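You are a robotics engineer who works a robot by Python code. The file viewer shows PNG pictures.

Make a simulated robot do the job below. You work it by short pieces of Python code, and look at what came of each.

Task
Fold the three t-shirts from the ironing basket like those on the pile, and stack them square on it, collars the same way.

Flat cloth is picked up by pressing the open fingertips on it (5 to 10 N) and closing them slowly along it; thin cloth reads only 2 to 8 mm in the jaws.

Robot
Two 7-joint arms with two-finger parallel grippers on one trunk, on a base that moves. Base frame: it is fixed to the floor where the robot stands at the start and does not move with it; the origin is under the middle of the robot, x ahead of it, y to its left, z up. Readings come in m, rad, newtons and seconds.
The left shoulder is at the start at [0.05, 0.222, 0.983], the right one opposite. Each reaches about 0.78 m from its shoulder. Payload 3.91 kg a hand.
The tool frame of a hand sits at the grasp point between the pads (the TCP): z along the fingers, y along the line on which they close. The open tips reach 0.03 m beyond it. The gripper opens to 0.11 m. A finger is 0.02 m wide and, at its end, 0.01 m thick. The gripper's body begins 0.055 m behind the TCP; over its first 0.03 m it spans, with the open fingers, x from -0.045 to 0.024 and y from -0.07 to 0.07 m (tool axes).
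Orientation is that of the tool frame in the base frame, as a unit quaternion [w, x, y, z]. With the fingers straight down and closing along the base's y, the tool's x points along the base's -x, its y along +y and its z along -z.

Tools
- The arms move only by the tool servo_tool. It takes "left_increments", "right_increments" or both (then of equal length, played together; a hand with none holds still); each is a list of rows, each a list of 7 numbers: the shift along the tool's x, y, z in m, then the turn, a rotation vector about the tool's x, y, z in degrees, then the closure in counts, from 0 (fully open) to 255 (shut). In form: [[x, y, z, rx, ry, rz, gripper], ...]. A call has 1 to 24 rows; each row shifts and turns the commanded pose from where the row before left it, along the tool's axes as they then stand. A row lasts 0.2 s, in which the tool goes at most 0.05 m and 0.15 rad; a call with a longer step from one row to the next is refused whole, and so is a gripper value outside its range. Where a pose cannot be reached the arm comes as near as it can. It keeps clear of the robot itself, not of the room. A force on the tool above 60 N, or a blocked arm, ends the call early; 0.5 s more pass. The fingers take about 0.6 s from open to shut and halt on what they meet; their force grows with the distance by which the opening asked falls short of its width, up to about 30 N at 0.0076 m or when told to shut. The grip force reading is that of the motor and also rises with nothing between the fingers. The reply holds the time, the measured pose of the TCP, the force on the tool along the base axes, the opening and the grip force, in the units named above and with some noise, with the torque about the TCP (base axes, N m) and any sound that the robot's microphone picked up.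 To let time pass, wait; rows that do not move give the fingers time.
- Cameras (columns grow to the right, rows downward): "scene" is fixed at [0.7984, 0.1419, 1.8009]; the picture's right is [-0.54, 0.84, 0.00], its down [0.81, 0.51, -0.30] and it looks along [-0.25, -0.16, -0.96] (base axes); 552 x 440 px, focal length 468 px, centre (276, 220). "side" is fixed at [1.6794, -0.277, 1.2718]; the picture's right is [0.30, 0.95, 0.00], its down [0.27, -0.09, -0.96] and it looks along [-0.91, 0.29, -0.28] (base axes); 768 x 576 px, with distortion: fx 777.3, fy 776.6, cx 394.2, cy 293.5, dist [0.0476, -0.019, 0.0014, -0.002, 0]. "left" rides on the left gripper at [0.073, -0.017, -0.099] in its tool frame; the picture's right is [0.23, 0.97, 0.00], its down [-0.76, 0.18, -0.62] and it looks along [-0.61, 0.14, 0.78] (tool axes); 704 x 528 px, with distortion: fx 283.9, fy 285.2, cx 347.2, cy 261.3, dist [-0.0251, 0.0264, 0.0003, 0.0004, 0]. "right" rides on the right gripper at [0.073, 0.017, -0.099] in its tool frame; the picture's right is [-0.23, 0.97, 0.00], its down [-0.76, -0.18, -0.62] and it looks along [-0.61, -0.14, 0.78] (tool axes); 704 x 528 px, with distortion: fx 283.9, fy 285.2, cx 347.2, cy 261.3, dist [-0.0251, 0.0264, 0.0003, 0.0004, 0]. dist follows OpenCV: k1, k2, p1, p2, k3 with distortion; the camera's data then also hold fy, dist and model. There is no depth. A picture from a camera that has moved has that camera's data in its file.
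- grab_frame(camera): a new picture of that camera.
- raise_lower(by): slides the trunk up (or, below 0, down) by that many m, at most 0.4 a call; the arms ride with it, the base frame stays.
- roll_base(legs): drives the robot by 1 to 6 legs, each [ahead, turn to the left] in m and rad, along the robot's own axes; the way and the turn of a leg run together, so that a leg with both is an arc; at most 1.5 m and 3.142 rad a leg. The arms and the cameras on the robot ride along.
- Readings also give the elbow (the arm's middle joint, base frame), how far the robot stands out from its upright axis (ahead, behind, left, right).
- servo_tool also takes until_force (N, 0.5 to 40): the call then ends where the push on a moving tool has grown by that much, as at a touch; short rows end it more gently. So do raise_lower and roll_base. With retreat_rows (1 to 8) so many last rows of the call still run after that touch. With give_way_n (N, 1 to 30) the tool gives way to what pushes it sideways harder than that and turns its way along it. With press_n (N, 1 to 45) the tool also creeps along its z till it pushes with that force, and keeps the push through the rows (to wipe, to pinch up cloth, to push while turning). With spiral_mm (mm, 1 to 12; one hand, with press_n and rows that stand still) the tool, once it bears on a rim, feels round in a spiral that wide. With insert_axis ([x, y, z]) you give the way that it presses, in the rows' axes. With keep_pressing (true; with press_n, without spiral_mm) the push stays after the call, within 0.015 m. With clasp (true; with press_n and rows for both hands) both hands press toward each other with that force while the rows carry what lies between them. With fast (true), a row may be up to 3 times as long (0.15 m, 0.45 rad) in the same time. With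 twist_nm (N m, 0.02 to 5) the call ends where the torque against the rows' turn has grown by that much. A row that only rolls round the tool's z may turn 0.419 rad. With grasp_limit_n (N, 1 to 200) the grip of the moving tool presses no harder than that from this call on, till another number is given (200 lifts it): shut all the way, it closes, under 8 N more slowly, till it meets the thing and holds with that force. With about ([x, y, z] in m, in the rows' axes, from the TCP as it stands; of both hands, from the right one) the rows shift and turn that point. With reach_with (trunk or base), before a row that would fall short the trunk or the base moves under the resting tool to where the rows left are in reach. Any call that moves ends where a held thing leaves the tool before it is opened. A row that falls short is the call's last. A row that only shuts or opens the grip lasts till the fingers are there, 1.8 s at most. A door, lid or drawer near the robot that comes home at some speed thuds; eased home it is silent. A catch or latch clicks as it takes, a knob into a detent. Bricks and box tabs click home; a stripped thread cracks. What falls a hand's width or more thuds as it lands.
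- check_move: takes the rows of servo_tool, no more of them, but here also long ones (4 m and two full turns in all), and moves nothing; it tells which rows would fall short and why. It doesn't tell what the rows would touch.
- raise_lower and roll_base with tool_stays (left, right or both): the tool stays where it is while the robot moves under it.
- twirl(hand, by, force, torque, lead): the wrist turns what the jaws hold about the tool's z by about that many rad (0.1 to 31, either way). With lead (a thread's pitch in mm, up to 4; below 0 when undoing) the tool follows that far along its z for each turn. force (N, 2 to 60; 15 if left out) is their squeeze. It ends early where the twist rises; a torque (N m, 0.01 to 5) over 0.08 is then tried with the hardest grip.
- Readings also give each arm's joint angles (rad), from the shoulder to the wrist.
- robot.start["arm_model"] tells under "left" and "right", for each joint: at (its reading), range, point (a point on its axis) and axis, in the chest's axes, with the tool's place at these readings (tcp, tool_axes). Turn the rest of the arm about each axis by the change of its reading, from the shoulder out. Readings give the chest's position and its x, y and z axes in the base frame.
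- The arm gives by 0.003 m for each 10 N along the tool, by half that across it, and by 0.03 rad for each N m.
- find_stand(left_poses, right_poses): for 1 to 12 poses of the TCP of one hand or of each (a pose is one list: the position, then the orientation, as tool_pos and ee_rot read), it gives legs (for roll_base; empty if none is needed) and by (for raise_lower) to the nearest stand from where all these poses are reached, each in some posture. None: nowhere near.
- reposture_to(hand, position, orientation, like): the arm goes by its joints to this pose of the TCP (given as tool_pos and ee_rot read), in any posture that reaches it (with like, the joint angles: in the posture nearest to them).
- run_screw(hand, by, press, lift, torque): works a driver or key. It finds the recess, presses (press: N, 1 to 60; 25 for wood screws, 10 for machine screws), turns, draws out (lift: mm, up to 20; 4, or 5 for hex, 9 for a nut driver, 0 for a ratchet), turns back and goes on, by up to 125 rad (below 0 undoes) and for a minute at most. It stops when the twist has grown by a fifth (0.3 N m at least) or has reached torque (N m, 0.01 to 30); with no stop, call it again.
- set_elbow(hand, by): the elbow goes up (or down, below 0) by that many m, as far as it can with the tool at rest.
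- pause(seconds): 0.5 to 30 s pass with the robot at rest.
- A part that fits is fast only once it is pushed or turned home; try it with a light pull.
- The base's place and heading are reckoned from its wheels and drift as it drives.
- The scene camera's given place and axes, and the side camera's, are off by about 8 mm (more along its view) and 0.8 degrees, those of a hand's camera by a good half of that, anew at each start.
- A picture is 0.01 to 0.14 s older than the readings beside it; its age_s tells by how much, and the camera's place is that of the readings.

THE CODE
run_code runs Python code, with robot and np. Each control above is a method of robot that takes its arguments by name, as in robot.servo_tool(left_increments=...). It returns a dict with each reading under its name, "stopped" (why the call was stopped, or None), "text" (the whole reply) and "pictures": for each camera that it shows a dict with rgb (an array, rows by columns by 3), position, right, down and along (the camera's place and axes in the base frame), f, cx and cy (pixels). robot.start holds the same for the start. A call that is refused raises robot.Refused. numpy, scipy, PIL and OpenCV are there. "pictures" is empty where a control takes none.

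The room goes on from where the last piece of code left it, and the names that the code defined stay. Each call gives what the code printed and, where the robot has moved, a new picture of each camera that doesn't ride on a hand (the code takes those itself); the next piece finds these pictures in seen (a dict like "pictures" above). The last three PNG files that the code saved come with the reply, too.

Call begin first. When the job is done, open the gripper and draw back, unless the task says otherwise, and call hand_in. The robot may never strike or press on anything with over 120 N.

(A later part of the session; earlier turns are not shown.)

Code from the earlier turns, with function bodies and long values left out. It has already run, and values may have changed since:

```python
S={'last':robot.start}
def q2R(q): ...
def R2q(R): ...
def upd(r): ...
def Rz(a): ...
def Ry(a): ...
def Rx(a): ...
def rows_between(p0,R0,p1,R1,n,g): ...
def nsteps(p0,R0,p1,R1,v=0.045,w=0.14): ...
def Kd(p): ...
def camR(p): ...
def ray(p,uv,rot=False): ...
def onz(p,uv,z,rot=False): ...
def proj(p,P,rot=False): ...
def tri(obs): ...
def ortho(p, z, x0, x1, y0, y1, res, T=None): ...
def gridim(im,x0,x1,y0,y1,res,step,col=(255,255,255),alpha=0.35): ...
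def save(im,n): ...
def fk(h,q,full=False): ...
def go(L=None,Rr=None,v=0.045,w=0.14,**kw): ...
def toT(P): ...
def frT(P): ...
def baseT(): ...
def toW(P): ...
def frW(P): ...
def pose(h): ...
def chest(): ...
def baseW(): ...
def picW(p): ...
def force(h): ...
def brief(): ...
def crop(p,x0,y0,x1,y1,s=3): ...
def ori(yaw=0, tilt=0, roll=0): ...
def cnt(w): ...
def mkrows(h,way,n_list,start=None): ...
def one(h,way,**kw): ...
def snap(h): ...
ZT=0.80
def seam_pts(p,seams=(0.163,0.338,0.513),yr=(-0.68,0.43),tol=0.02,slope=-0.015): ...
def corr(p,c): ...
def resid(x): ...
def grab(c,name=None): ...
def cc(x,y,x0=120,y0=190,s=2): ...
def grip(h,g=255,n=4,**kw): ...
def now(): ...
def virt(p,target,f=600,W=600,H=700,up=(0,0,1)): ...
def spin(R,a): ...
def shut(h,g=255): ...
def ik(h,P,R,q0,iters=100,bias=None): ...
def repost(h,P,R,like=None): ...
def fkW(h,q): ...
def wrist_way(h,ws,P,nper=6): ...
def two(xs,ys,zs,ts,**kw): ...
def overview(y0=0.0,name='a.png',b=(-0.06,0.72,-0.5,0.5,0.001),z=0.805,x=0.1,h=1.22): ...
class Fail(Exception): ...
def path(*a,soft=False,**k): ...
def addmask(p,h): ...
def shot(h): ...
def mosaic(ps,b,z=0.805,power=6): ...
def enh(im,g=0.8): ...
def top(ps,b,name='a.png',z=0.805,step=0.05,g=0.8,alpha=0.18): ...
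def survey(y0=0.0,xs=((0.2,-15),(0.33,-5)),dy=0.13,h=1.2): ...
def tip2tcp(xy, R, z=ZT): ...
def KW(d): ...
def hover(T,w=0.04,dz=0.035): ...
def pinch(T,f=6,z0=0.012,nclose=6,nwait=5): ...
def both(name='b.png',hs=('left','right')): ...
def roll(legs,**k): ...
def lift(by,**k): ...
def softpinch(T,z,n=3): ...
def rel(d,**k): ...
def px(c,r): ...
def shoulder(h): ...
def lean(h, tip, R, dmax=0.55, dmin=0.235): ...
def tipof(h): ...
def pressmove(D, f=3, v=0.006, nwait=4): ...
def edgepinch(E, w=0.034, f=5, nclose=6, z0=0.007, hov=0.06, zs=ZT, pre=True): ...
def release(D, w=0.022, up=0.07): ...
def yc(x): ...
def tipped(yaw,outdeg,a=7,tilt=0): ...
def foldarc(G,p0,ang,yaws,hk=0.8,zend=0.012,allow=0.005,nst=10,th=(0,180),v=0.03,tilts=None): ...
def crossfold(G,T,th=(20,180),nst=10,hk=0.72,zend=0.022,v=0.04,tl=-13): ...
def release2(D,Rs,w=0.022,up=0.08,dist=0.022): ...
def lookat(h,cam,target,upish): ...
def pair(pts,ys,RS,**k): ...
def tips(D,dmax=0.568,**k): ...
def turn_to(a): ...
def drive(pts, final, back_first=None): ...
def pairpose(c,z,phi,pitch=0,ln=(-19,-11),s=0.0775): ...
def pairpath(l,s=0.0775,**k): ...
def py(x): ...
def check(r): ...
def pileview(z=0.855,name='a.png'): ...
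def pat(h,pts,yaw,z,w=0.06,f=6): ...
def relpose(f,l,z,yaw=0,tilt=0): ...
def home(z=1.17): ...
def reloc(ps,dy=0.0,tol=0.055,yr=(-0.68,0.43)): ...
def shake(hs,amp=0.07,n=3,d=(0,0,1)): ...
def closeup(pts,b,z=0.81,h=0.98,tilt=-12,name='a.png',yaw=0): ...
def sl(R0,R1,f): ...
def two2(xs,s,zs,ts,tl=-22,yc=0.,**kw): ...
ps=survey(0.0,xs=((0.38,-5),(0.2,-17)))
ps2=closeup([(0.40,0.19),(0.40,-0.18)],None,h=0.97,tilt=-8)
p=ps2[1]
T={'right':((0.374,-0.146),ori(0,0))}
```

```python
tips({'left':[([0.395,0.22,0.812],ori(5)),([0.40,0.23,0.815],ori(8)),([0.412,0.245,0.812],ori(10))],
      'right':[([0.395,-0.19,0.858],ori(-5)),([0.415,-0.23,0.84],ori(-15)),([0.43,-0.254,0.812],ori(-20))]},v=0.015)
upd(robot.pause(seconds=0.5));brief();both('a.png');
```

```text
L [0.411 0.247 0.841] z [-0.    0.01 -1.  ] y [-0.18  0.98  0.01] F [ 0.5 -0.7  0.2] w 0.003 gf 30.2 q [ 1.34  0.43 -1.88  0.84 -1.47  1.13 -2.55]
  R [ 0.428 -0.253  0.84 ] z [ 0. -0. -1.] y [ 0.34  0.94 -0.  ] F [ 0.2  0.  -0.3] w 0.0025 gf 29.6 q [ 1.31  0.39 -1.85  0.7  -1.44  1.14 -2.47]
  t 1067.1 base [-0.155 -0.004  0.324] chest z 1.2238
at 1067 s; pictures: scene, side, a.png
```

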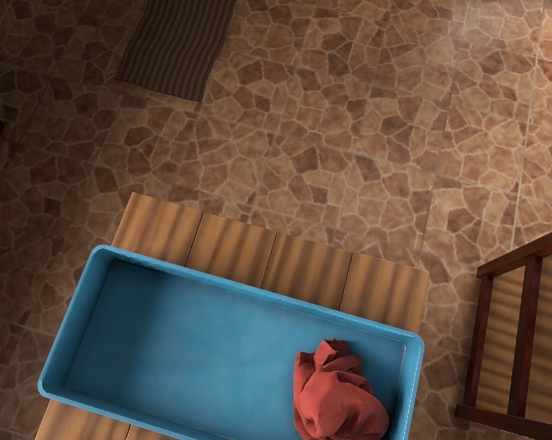

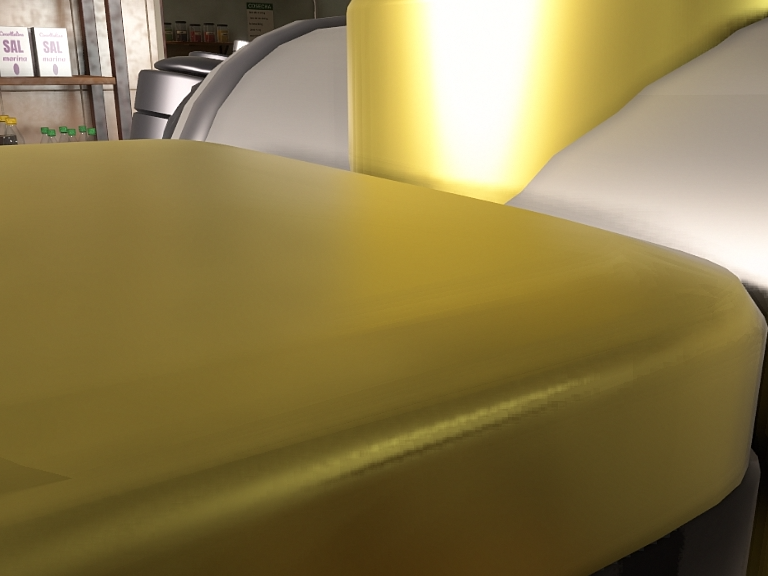

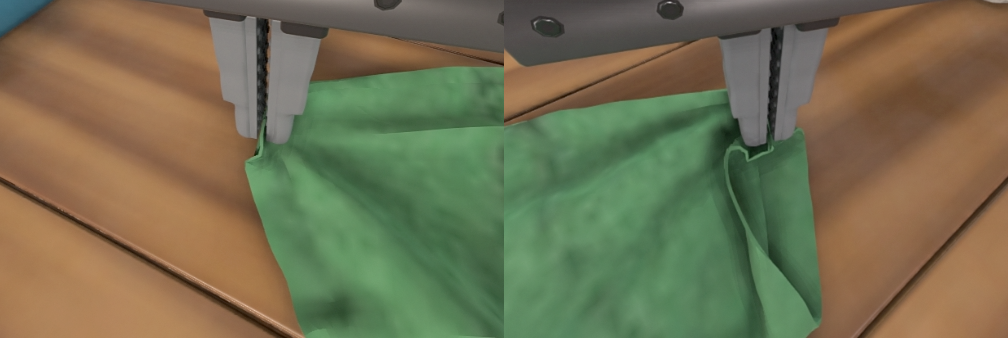

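```python
release({'left':(0.2,1),'right':(0.3,-1)},w=0.022)
ps=survey(0.0,xs=((0.38,-5),(0.2,-17)))
top(ps,(0.0,0.60,-0.34,0.34,0.0008));
```

```text
at 1075 s; pictures: scene, side, a.png
```

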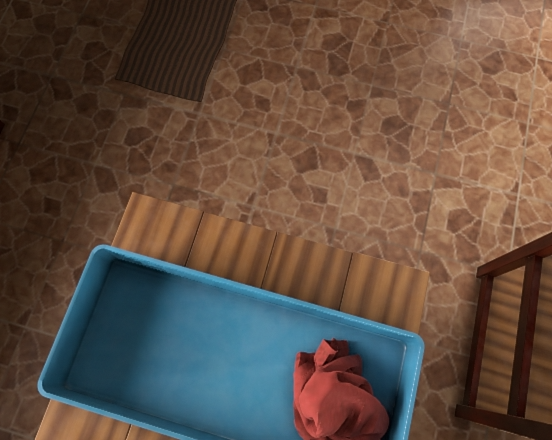

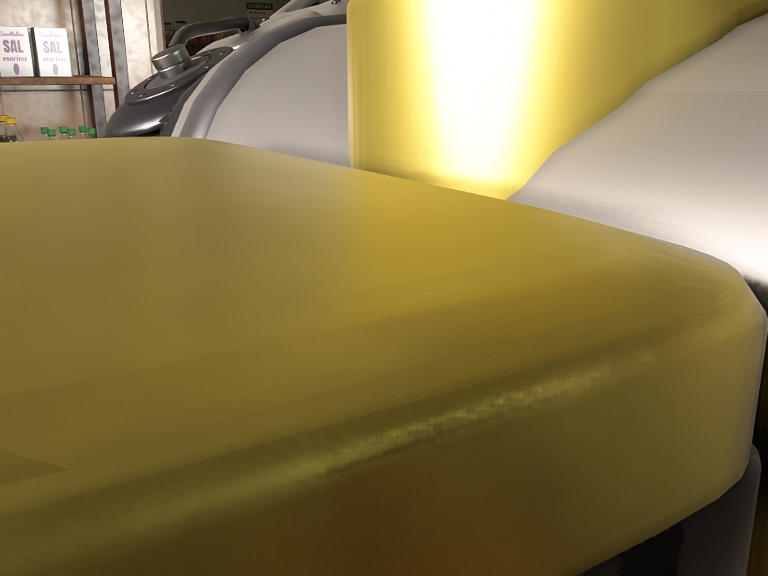

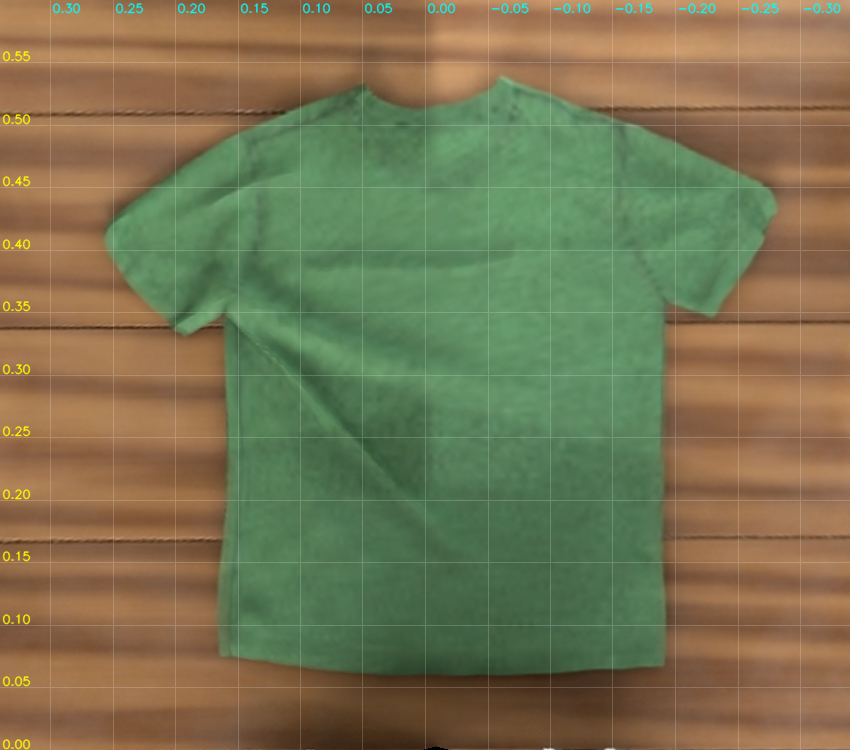

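```python
def foldtri(G,p0,ang,yaws,hk=0.88,zend=0.012,allow=0.004,pw=1.25,v=0.025,tilts=None,us=(0.85,0.6,0.3,0,-0.3,-0.55,-0.75,-0.9,-1)):
    e=np.array([np.cos(np.radians(ang)),np.sin(np.radians(ang))]); D={}
    for h,g in G.items():
        g=np.array(g[:2]); foot=np.array(p0)+e*((g-p0)@e); L=np.linalg.norm(g-foot); n=(g-foot)/L; l=[]
        ze=zend[h] if isinstance(zend,dict) else zend
        for u in us:
            f=(1-u)/2; xy=foot+n*(L*u+allow*f)
            l.append(([*xy,ZT+0.004+(ze-0.004)*f+hk*L*(1-abs(u)**pw)**(1/pw)],ori(yaws[h][0]+(yaws[h][1]-yaws[h][0])*f,(tilts or {}).get(h,0))))
        D[h]=l
    tips(D,v=v)
tips({'left':[([0.41,0.25,0.90],0,cnt(0.042))],'right':[([0.13,0.0,0.98],ori(0,-10),cnt(0.042))]})
edgepinch({'left':((0.412,0.231),90,tipped(0,90,6)),'right':((0.091,0.142),90,tipped(0,90,6,-10))},w=0.042,f=6,z0=0.008,nclose=7); brief()
```

```text
left tip [0.413 0.231 0.802] w 0.0027 gf 30.0 F [-1.   1.3  6.6]
right tip [0.09  0.143 0.804] w 0.0023 gf 29.9 F [-0.1  1.5  6.2]
  L [0.413 0.235 0.831] z [ 0.   -0.11 -0.99] y [ 0.    0.99 -0.11] F [-1.   1.3  6.6] w 0.0027 gf 30.0 q [ 1.27  0.43 -1.78  0.78 -1.41  1.1  -2.83]
  R [0.095 0.146 0.833] z [-0.17 -0.1  -0.98] y [ 0.    0.99 -0.1 ] F [-0.1  1.5  6.2] w 0.0023 gf 29.9 q [ 1.21 -0.34 -1.96  1.27 -1.64  1.31 -1.46]
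  t 1082.4 base [-0.155 -0.004  0.324] chest z 1.2254
at 1082 s; pictures: scene, side
```

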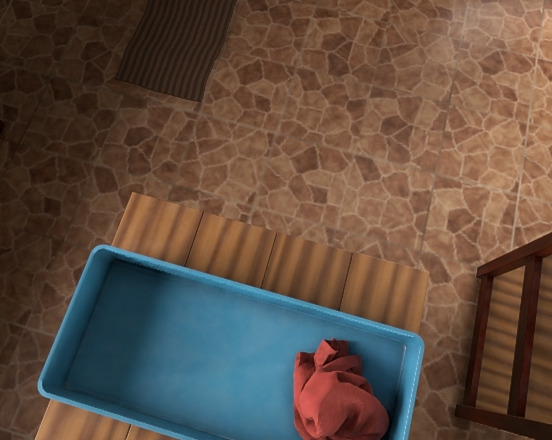

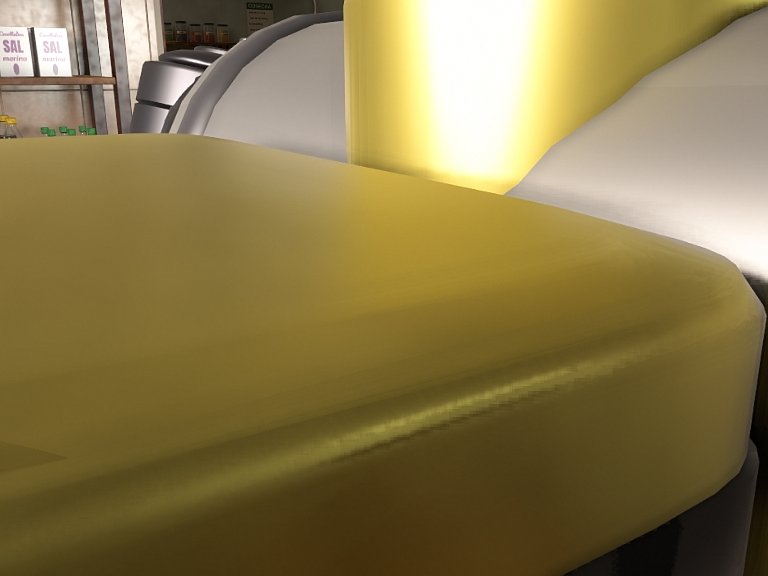

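```python
G={'left':np.array([0.421,0.234]),'right':np.array([0.079,0.143])}
tips({'left':[([*G['left'],0.808],ori(0))],'right':[([*G['right'],0.808],ori(0,-10))]},v=0.01); print(force('left'),force('right'))
foldtri(G,(0.3,0.081),1.0,{'left':(0,0),'right':(0,0)},zend=0.013,tilts={'right':-10}); brief(); print(tipof('left'),tipof('right')); both('a.png');
```

```text
[-0.548 -0.656 -1.   ] [ 0.472 -0.166  0.2  ]
  L [ 0.418 -0.059  0.841] z [ 0.3  -0.16 -0.94] y [ 0.02  0.99 -0.16] F [-0.2  1.  -0.7] w 0.0027 gf 29.7 q [ 1.27 -0.14 -1.9   0.68 -1.71  0.84 -2.18]
  R [0.085 0.016 0.842] z [-0.17  0.   -0.98] y [-0.  1.  0.] F [0.2 1.4 0.9] w 0.0023 gf 30.3 q [ 1.3   0.14 -2.02  1.87 -1.81  1.16 -1.33]
  t 1088.2 base [-0.155 -0.004  0.324] chest z 1.2244
[ 0.427 -0.064  0.813] [0.08  0.016 0.812]
at 1088 s; pictures: scene, side, a.png
```

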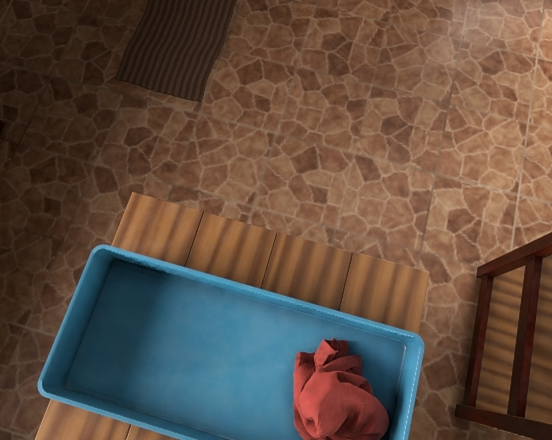

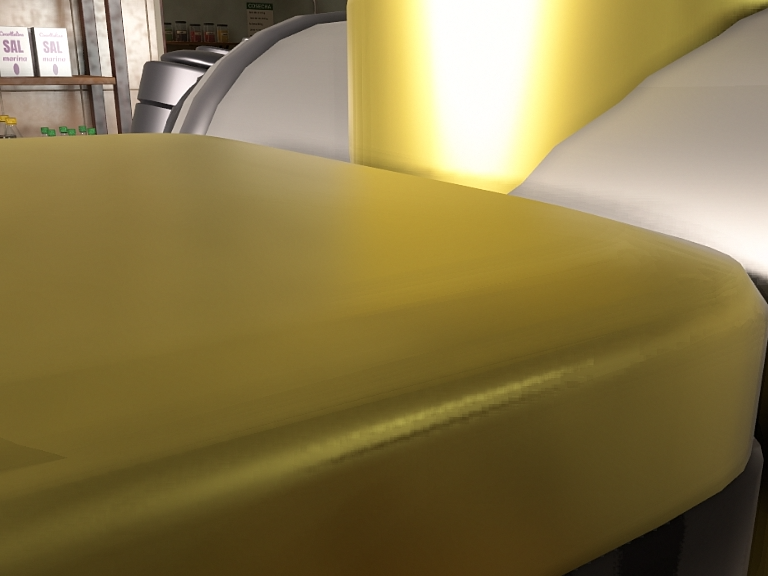

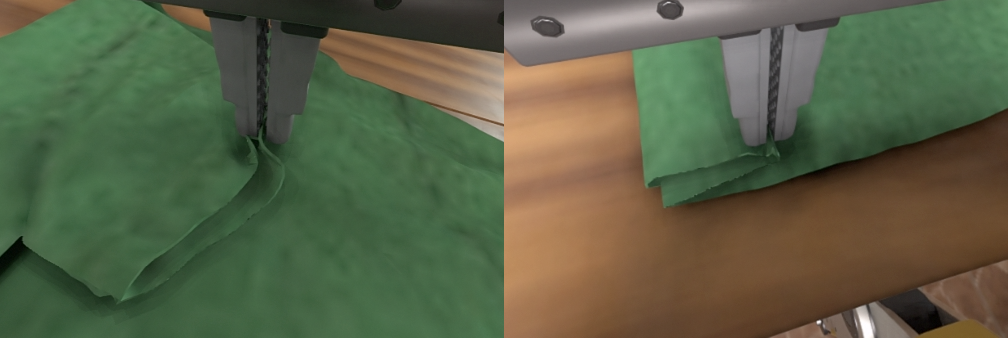

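```python
release({'left':(0,-1),'right':(0,-1)},w=0.02)
tips({'left':[([0.42,0.10,1.0],0)],'right':[([0.13,-0.13,1.0],ori(0,-10))]})
ps=survey(0.0,xs=((0.38,-5),(0.2,-17)))
top(ps,(0.0,0.60,-0.34,0.20,0.0007),z=0.808);
```

```text
at 1102 s; pictures: scene, side, a.png
```

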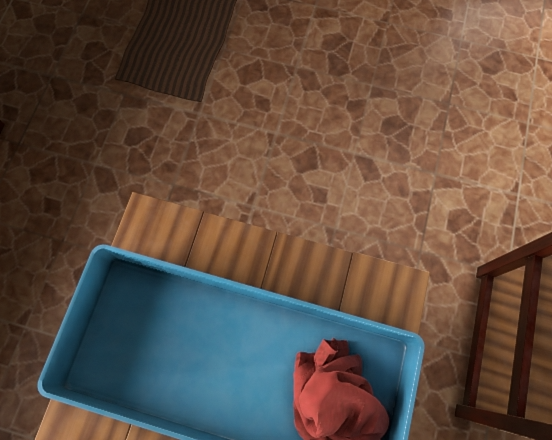

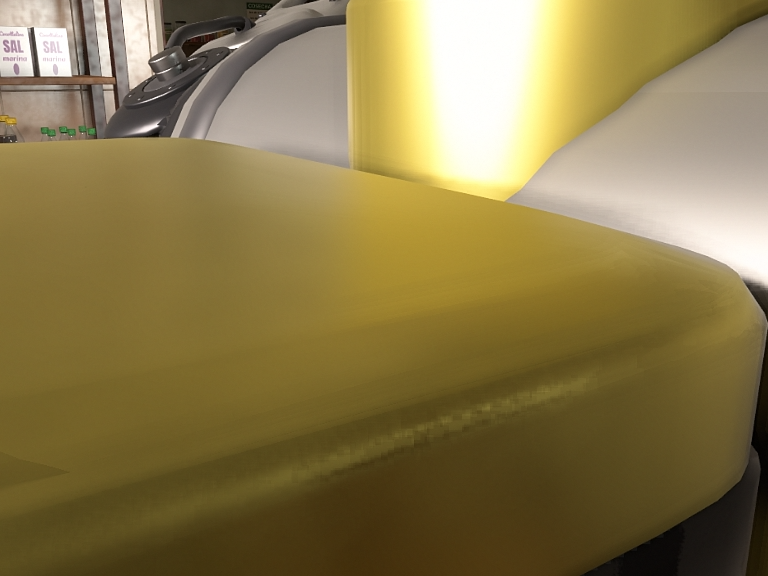

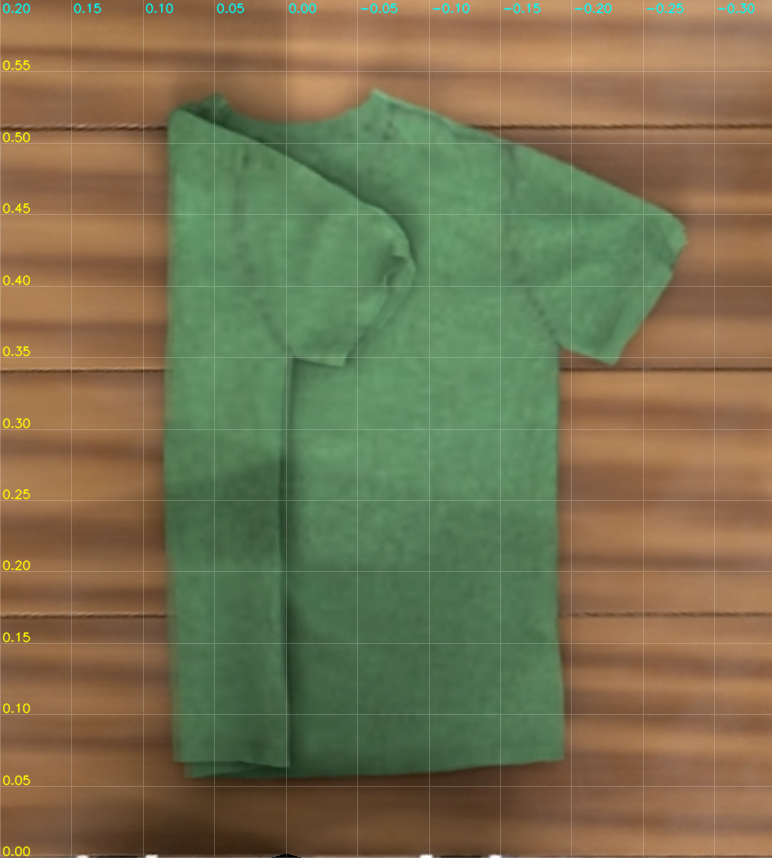

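```python
tips({'right':[([0.43,-0.27,0.90],0,cnt(0.042))],'left':[([0.13,-0.02,0.98],ori(0,-10),cnt(0.042))]})
edgepinch({'right':((0.428,-0.253),-90,tipped(0,-90,6)),'left':((0.085,-0.170),-90,tipped(0,-90,6,-10))},w=0.042,f=6,z0=0.008,nclose=7); brief()
```

```text
!! left hand out of reach, approached as far as the arm can: row 5 (row 5: the arm would meet the robot's body; short by 0.016 m and 0.0 rad)
  L [ 0.093 -0.179  0.897] z [-0.18  0.1  -0.98] y [-0.    0.99  0.1 ] F [-0.1  0.4 -0.8] w 0.042 gf 0.0 q [ 1.18 -0.41 -1.74  1.23 -1.72  1.52 -1.46]
  R [ 0.428 -0.278  0.889] z [-0.01  0.11 -0.99] y [0.   0.99 0.11] F [-0.1 -0.5  0.4] w 0.0421 gf 0.1 q [ 1.36  0.52 -1.76  0.79 -1.38  1.21 -2.9 ]
  t 1105.8 base [-0.155 -0.004  0.324] chest z 1.2312
Traceback (most recent call last):
  File "code152", line 2, in <module>
    edgepinch({'right':((0.428,-0.253),-90,tipped(0,-90,6)),'left':((0.085,-0.170),-90,tipped(0,-90,6,-10))},w=0.042,f=6,z0=0.008,nclose=7); brief()
    ~~~~~~~~~^^^^^^^^^^^^^^^^^^^^^^^^^^^^^^^^^^^^^^^^^^^^^^^^^^^^^^^^^^^^^^^^^^^^^^^^^^^^^^^^^^^^^^^^^^^^^^^^^^^^^^^^^^^^^^^^^^^^^^^^^^^^^^
  File "code60", line 7, in edgepinch
    tips(D,v=[0.045,0.02] if pre else 0.02)
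    ~~~~^^^^^^^^^^^^^^^^^^^^^^^^^^^^^^^^^^^
  File "code88", line 12, in tips
    return path(**KW(W),**k)
  File "code41", line 6, in path
    if ok is False and not soft and 'until_force' not in k: brief(); raise Fail('move fell short')
                                                                     ^^^^^^^^^^^^^^^^^^^^^^^^^^^^^
Fail: move fell short
at 1106 s; pictures: scene, side
```

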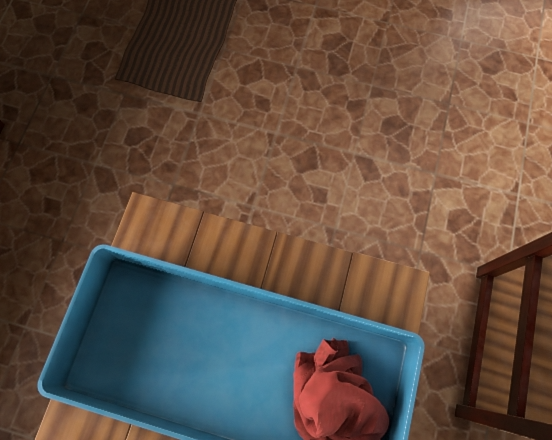

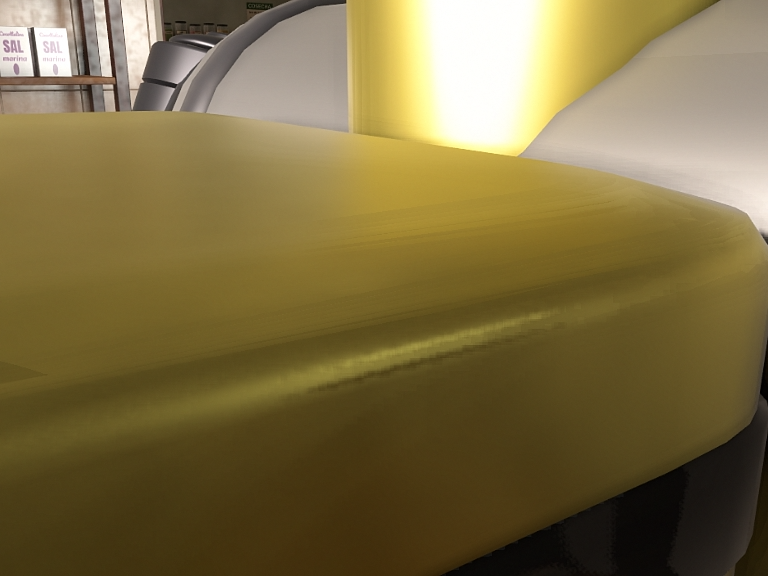

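```python
for t in (-14,-18,-22):
    R=tipped(0,-90,6,t)
    print(t,end=' '); path(L=[(np.array([0.085,-0.191,0.86])-R[:,2]*0.03,R),(np.array([0.085,-0.191,0.803])-R[:,2]*0.03,R)],dry=True)
```

```text
-14 left hand would fall short: row 1, 2 (row 1: joint 2 at its end (1 is at the shoulder); short by 0.017 m and 0.07 rad; no clear posture reaches the last pose from here; it does with the tool turned by [0.087, -0.244, 0.07] rad about the base axes; with reach_with the robot looks for a place from which the rows are in reach)
-18 left hand would fall short: row 1, 2 (row 1: joint 2 at its end (1 is at the shoulder); short by 0.017 m and 0.14 rad; no clear posture reaches the last pose from here; it does with the tool turned by [0.087, -0.227, 0.087] rad about the base axes; with reach_with the robot looks for a place from which the rows are in reach)
-22 left hand would fall short: row 1, 2 (row 1: the arm would meet the robot's body; short by 0.016 m and 0.192 rad; no clear posture reaches the last pose from here; it does with the tool turned by [0.087, -0.227, 0.105] rad about the base axes; with reach_with the robot looks for a place from which the rows are in reach)
at 1106 s; pictures: scene, side
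```

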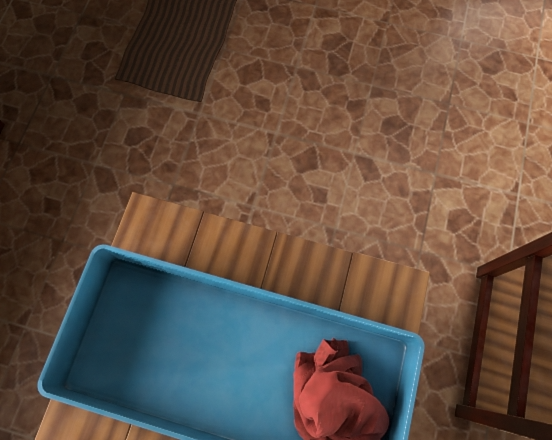

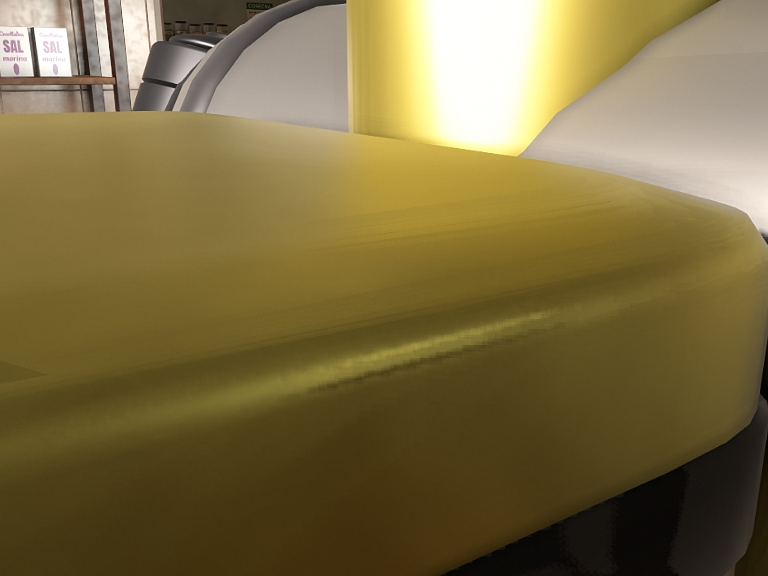

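```python
rel({'left':[0.02,0.05,0.04]})
roll([[0,-0.11]]); print(baseW())
for t in (-10,-5):
    R=tipped(0,-90,6,t)
    print(t,end=' '); path(L=[(np.array([0.085,-0.191,0.86])-R[:,2]*0.03,R),(np.array([0.085,-0.191,0.803])-R[:,2]*0.03,R)],dry=True)
```

```text
[-0.155  0.    -6.036]
-10 every row is in reach
-5 every row is in reach
at 1108 s; pictures: scene, side
```

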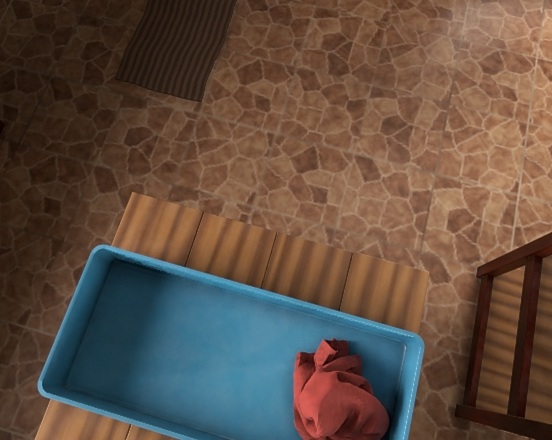

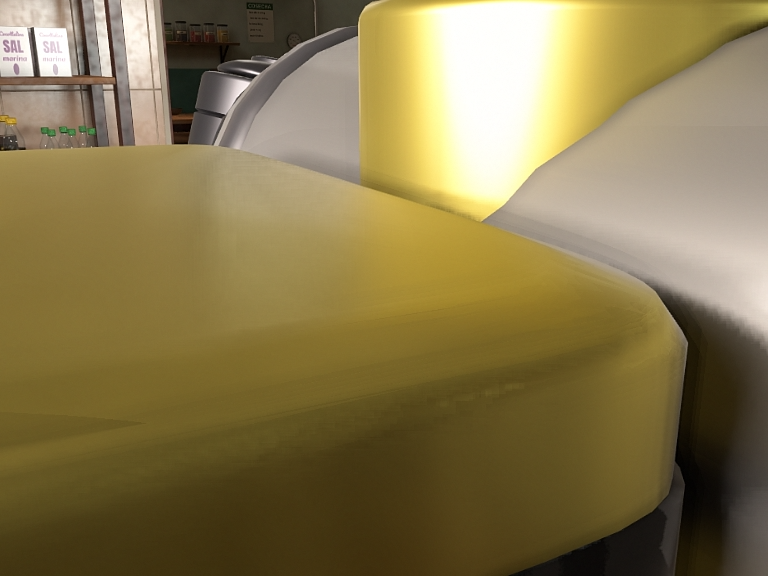

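```python
tips({'right':[([0.43,-0.26,0.92],0,cnt(0.08))],'left':[([0.095,-0.175,0.92],ori(0,-7),cnt(0.08))]}); upd(robot.pause(seconds=0.5))
top([shot('left'),shot('right')],(0.0,0.52,-0.34,-0.04,0.0006),z=0.804,step=0.02);
```

```text
at 1110 s; pictures: scene, side, a.png
```

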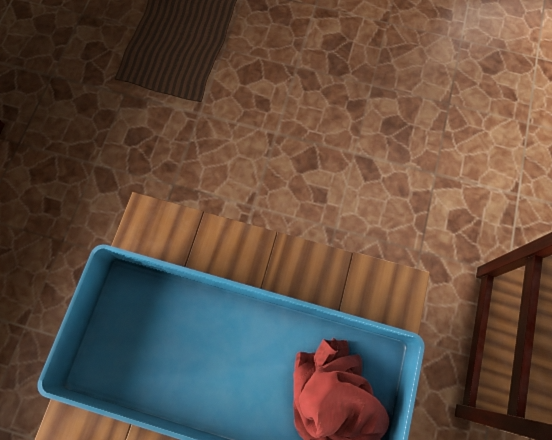

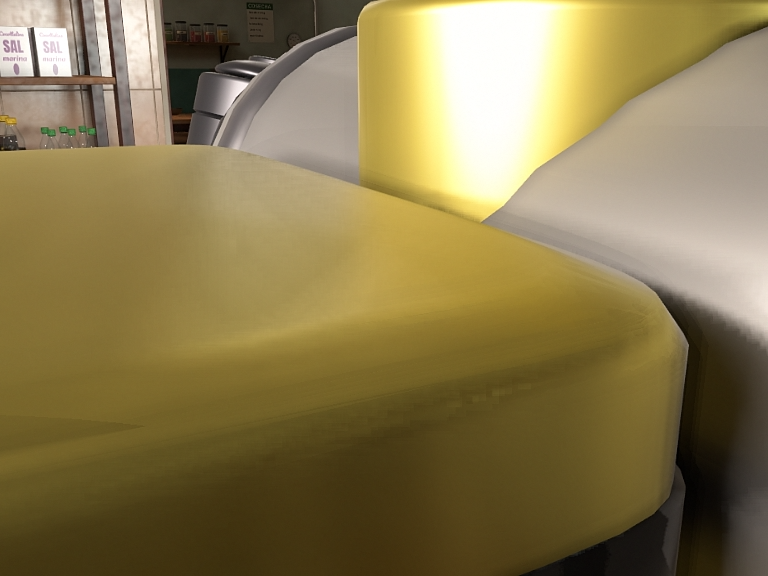

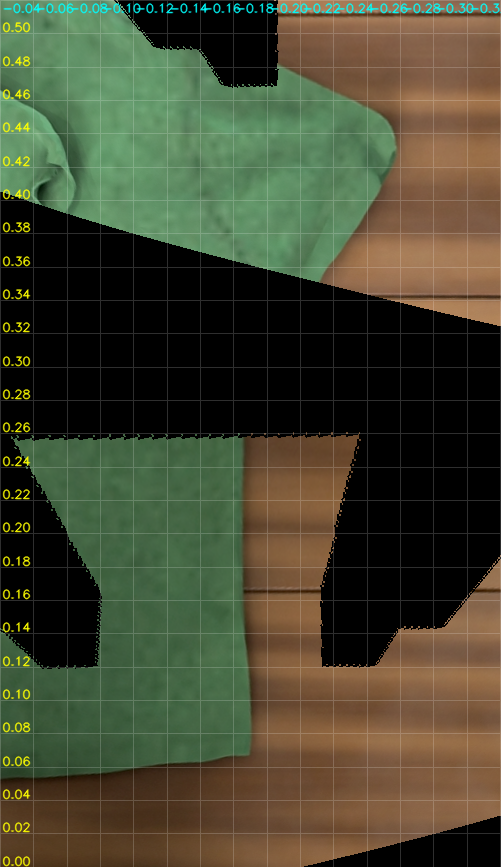

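```python
edgepinch({'right':((0.428,-0.251),-90,tipped(0,-90,6)),'left':((0.084,-0.167),-90,tipped(0,-90,6,-7))},w=0.042,f=6,z0=0.008,nclose=7)
def widths(): 
    r=S['last']; return r['left_width'],r['right_width']
print(widths())
if min(widths())>0.0015:
    G={'right':np.array([0.429,-0.252]),'left':np.array([0.081,-0.168])}
    foldtri(G,(0.3,-0.102),0.8,{'left':(0,0),'right':(0,0)},zend={'right':0.02,'left':0.014},tilts={'left':-7},allow=0.006); brief(); print(tipof('left'),tipof('right')); both('a.png');
```

```text
right tip [ 0.429 -0.252  0.803] w 0.0022 gf 30.2 F [-0.9 -0.7  5.8]
left tip [ 0.083 -0.168  0.803] w 0.0028 gf 30.0 F [-0.5 -0.6  4.9]
(0.0028, 0.0022)
  L [ 0.083 -0.047  0.842] z [-0.12  0.   -0.99] y [0. 1. 0.] F [0.6 0.6 1.1] w 0.0028 gf 29.5 q [ 1.19  0.17 -1.91  1.9  -1.95  1.3  -1.21]
  R [0.412 0.039 0.845] z [ 0.35  0.17 -0.92] y [-0.04  0.98  0.17] F [-1.2 -1.1  0.2] w 0.0022 gf 30.0 q [ 1.27 -0.2  -1.9   0.69 -1.75  0.81 -2.2 ]
  t 1119.7 base [-0.155  0.    -6.036] chest z 1.2222
[ 0.079 -0.047  0.812] [0.423 0.044 0.818]
at 1120 s; pictures: scene, side, a.png
```

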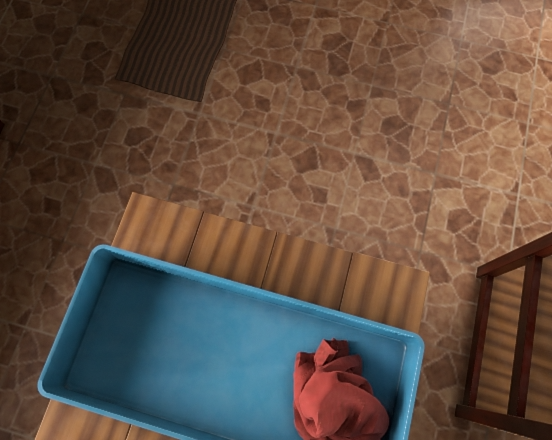

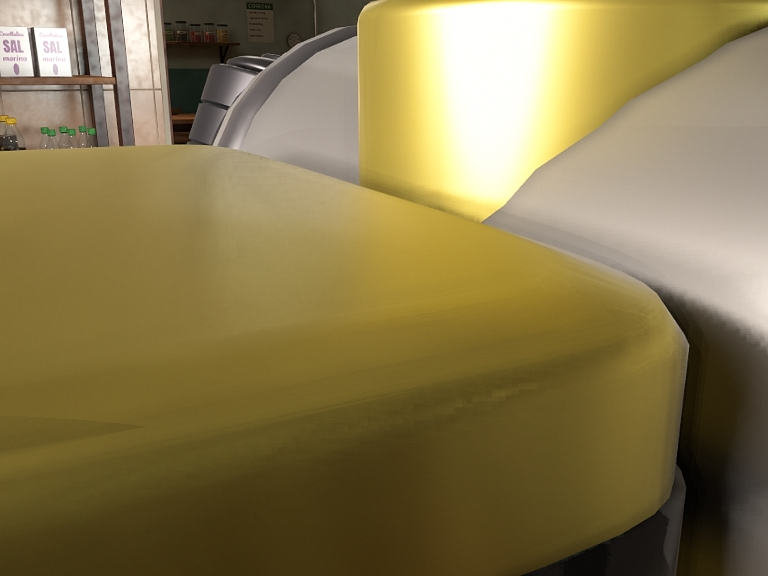

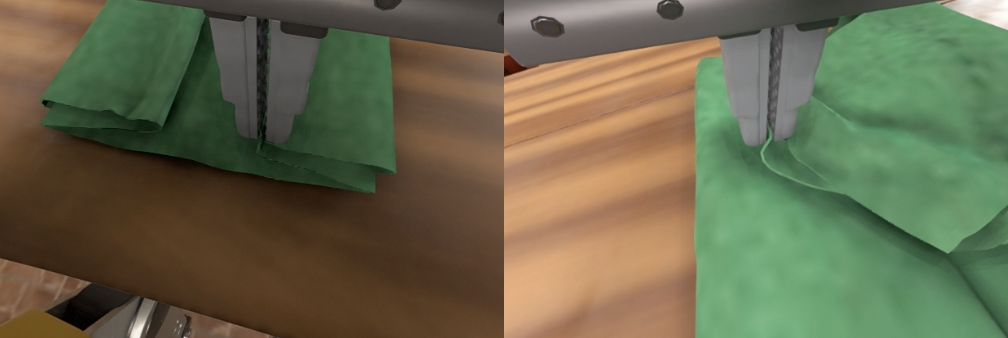

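```python
release({'left':(0,1),'right':(0,1)},w=0.02)
tips({'right':[([0.42,-0.10,1.0],0)],'left':[([0.13,0.13,1.0],ori(0,-10))]})
roll([[0,0.105]]); print(baseW())
ps=survey(0.0,xs=((0.38,-5),(0.2,-17)))
top(ps,(0.0,0.60,-0.20,0.20,0.0007),z=0.81);
```

```text
[-0.149 -0.002  0.324]
at 1130 s; pictures: scene, side, a.png
```

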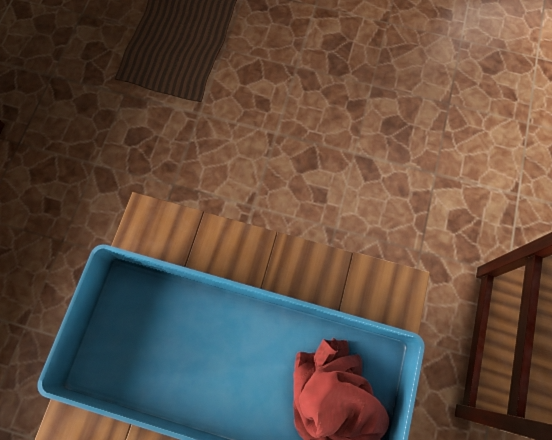

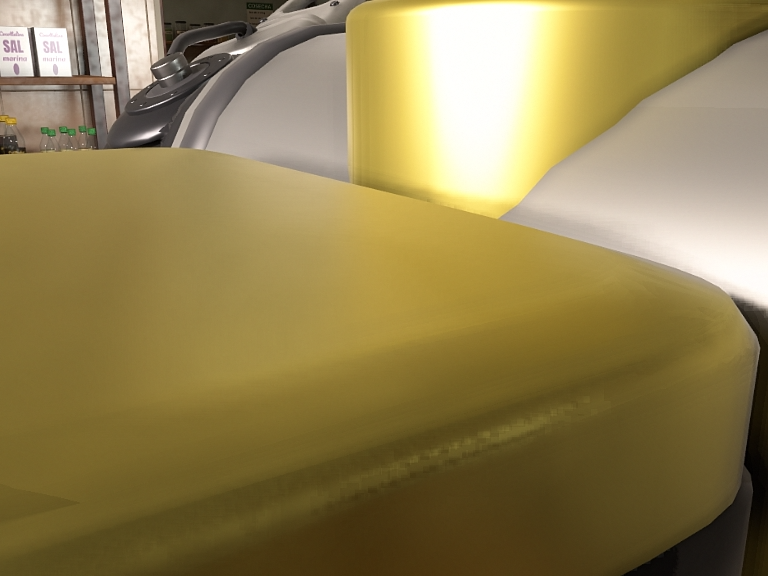

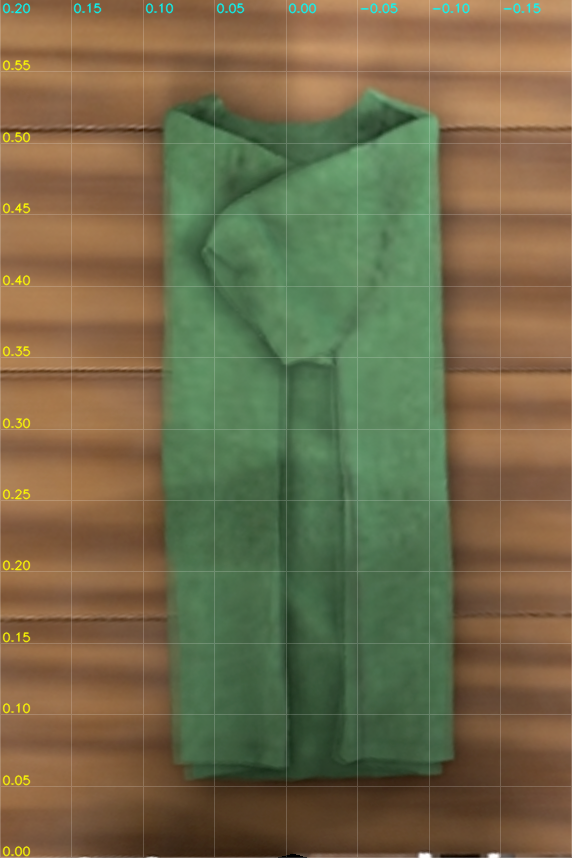

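```python
print(shoulder('left'))
path(L=[([0.2,0.14,1.05],ori(90,-13),cnt(0.042))],Rr=[([0.2,-0.16,1.05],ori(-90,-13),cnt(0.042))],w=0.145)
lift(-0.09); print(shoulder('left'),shoulder('right')); print(S['last']['stands out'])
RS={'left':tipped(90,180,8,-13),'right':tipped(-90,180,8,-13)}
pair([(0.064,0.86),(0.064,0.805)],(0.058,-0.096),RS,dry=True)
for a in (0,10,17):
    print(a,lean('left',[0.492,0.067,0.825],tipped(90,0,-a,-13),0.568)[1][:,2])
```

```text
[-0.102  0.222  1.222]
[-0.104  0.223  1.134] [-0.103 -0.222  1.134]
[0.409, 0.293, 0.506, 0.519]
every row is in reach
0 [ 0.211 -0.28  -0.937]
10 [ 0.217 -0.238 -0.947]
17 [ 0.285 -0.225 -0.932]
at 1134 s; pictures: scene, side
```

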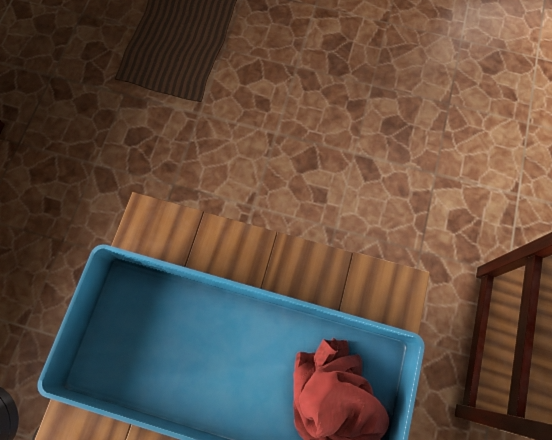

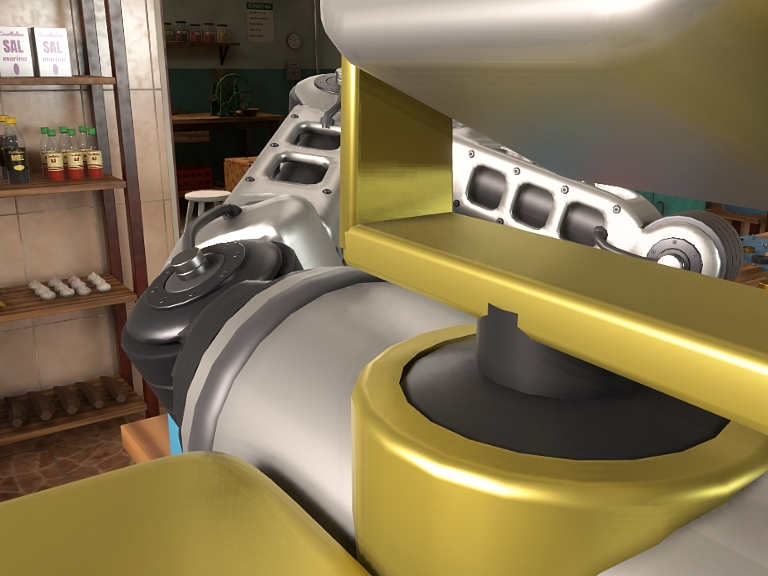

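```python
edgepinch({'left':((0.086,0.057),180,RS['left']),'right':((0.087,-0.095),180,RS['right'])},w=0.042,f=6,z0=0.011,nclose=7)
print(widths()); both('a.png')
RV={'left':ori(90,-13),'right':ori(-90,-13)}
pair([(0.08,0.812),(0.025,0.814)],(0.057,-0.095),RV,dry=True)
```

```text
left tip [0.084 0.055 0.806] w 0.0024 gf 30.0 F [-3.5  3.   5. ]
right tip [ 0.083 -0.094  0.804] w 0.0066 gf 4.8 F [ 0.  -2.9  5.6]
(0.0024, 0.0066)
every row is in reach
at 1139 s; pictures: scene, side, a.png
```

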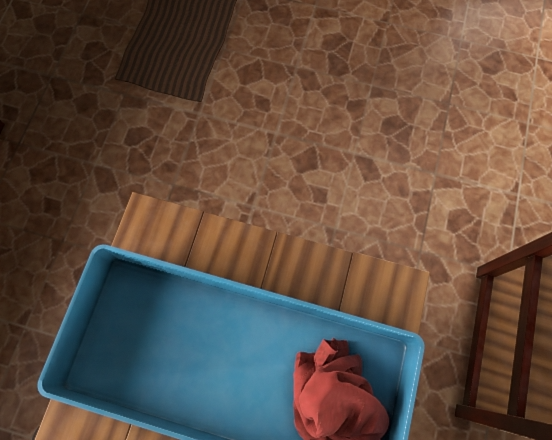

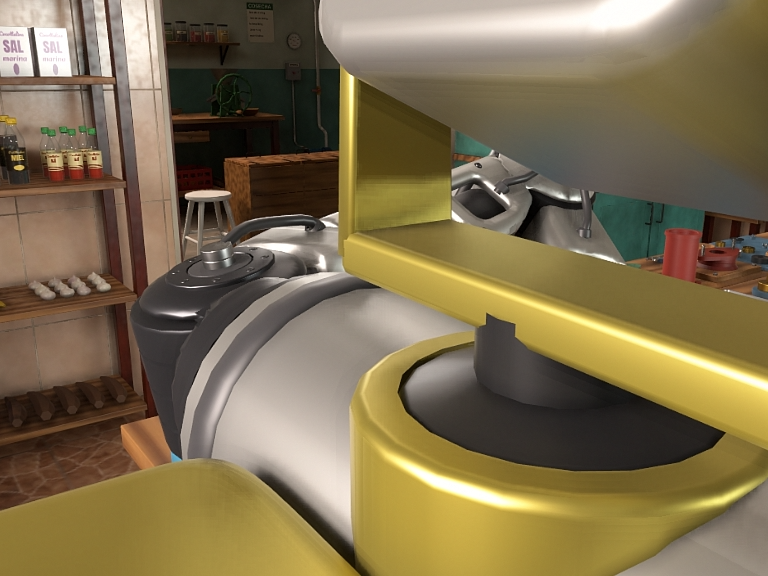

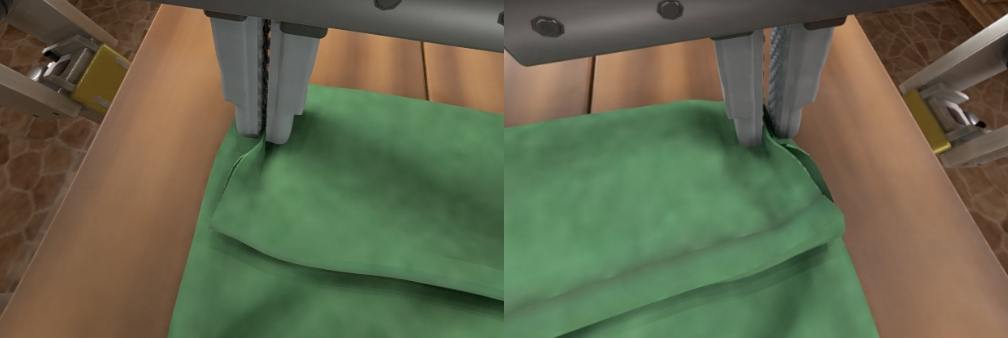

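```python
shut(['left','right']); print(widths(),S['last']['left_grip_force'],S['last']['right_grip_force'])
rel({'left':[0,0,0.025],'right':[0,0,0.025]},v=0.012); brief(); both('a.png');
```

```text
(0.0024, 0.0066) 30.3 5.2
  L [0.082 0.059 0.86 ] z [ 0.05 -0.14 -0.99] y [-1.    0.   -0.05] F [-1.7  4.3  1.3] w 0.0024 gf 30.1 q [ 1.81  0.39 -2.16  2.45 -1.95  0.98  0.54]
  R [ 0.086 -0.097  0.857] z [-0.07  0.09 -0.99] y [ 1.   -0.   -0.07] F [ 1.7 -3.9 -1.4] w 0.0038 gf 30.4 q [ 1.84  0.52 -2.22  2.42 -1.77  0.95  0.29]
  t 1140.6 base [-0.149 -0.002  0.324] chest z 1.1312
at 1141 s; pictures: scene, side, a.png
```

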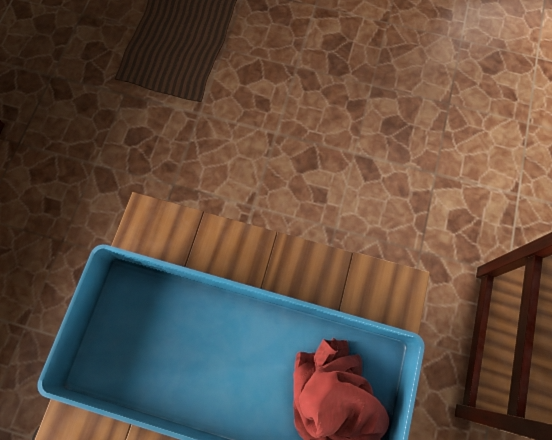

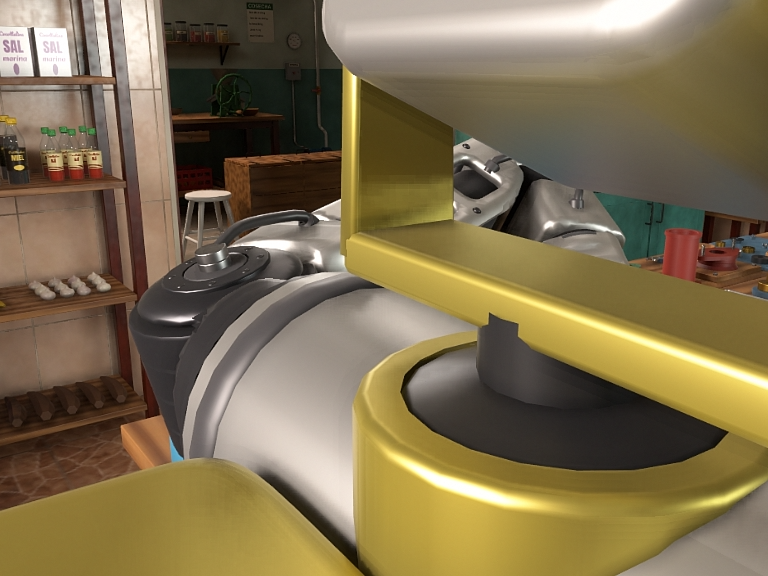

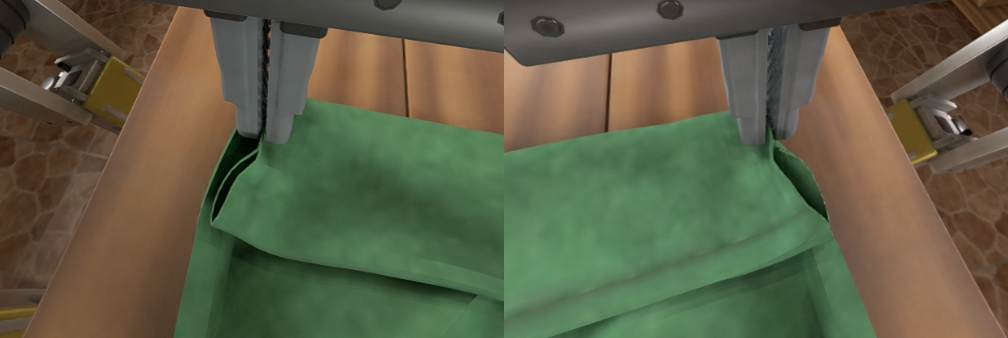

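```python
def direct(D,**k):
    return path(**KW({h:[(np.array(e[0])-e[1][:,2]*0.03,e[1],e[2] if len(e)>2 else None) for e in l] for h,l in D.items()}),**k)
direct({'left':[([0.083,0.057,0.825],ori(90,-15))],'right':[([0.083,-0.095,0.825],ori(-90,-15))]},v=0.012); brief()
direct({'left':[([0.08,0.057,0.811],ori(90,-15))],'right':[([0.08,-0.095,0.811],ori(-90,-15))]},v=0.012)
release({'left':(-1,0),'right':(-1,0)},w=0.02,up=0.08); brief()
lift(0.09)
ps2=closeup([(0.13,0.09),(0.13,-0.12)],None,h=0.98,tilt=-20)
top(ps2,(0.0,0.25,-0.16,0.14,0.0004),z=0.806,step=0.02,g=0.7);
```

```text
L [0.084 0.065 0.852] z [-0.01 -0.25 -0.97] y [-1.   -0.    0.01] F [-0.1  0.8 -0.2] w 0.0024 gf 29.9 q [ 1.76  0.51 -2.21  2.44 -2.01  0.86  0.45]
  R [ 0.084 -0.101  0.854] z [ 0.01  0.25 -0.97] y [1.   0.01 0.01] F [ 0.1 -0.6 -0.5] w 0.0038 gf 30.6 q [ 1.74  0.7  -2.24  2.5  -2.04  0.91  0.31]
  t 1141.6 base [-0.149 -0.002  0.324] chest z 1.1359
  !! right hand out of reach, approached as far as the arm can: row 1 (row 1: joint 4 at its end (1 is at the shoulder); short by 0.004 m and 0.0 rad)
  L [0.072 0.065 0.846] z [-0.01 -0.25 -0.97] y [-1.  0.  0.] F [ 0.6 -0.1  0. ] w 0.0203 gf 0.1 q [ 1.72  0.51 -2.22  2.47 -2.09  0.88  0.5 ]
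  R [ 0.074 -0.103  0.842] z [-0.01  0.26 -0.96] y [ 1.   -0.   -0.01] F [ 0.4  0.1 -0.7] w 0.0198 gf 0.1 q [ 1.65  0.74 -2.21  2.51 -2.11  0.94  0.32]
  t 1148.3 base [-0.149 -0.002  0.324] chest z 1.1345
Traceback (most recent call last):
  File "code162", line 5, in <module>
    release({'left':(-1,0),'right':(-1,0)},w=0.02,up=0.08); brief()
    ~~~~~~~^^^^^^^^^^^^^^^^^^^^^^^^^^^^^^^^^^^^^^^^^^^^^^^
  File "code62", line 8, in release
    path(**KW(W),v=[0.012,0.02,0.04])
    ~~~~^^^^^^^^^^^^^^^^^^^^^^^^^^^^^
  File "code41", line 6, in path
    if ok is False and not soft and 'until_force' not in k: brief(); raise Fail('move fell short')
                                                                     ^^^^^^^^^^^^^^^^^^^^^^^^^^^^^
Fail: move fell short
at 1148 s; pictures: scene, side
```

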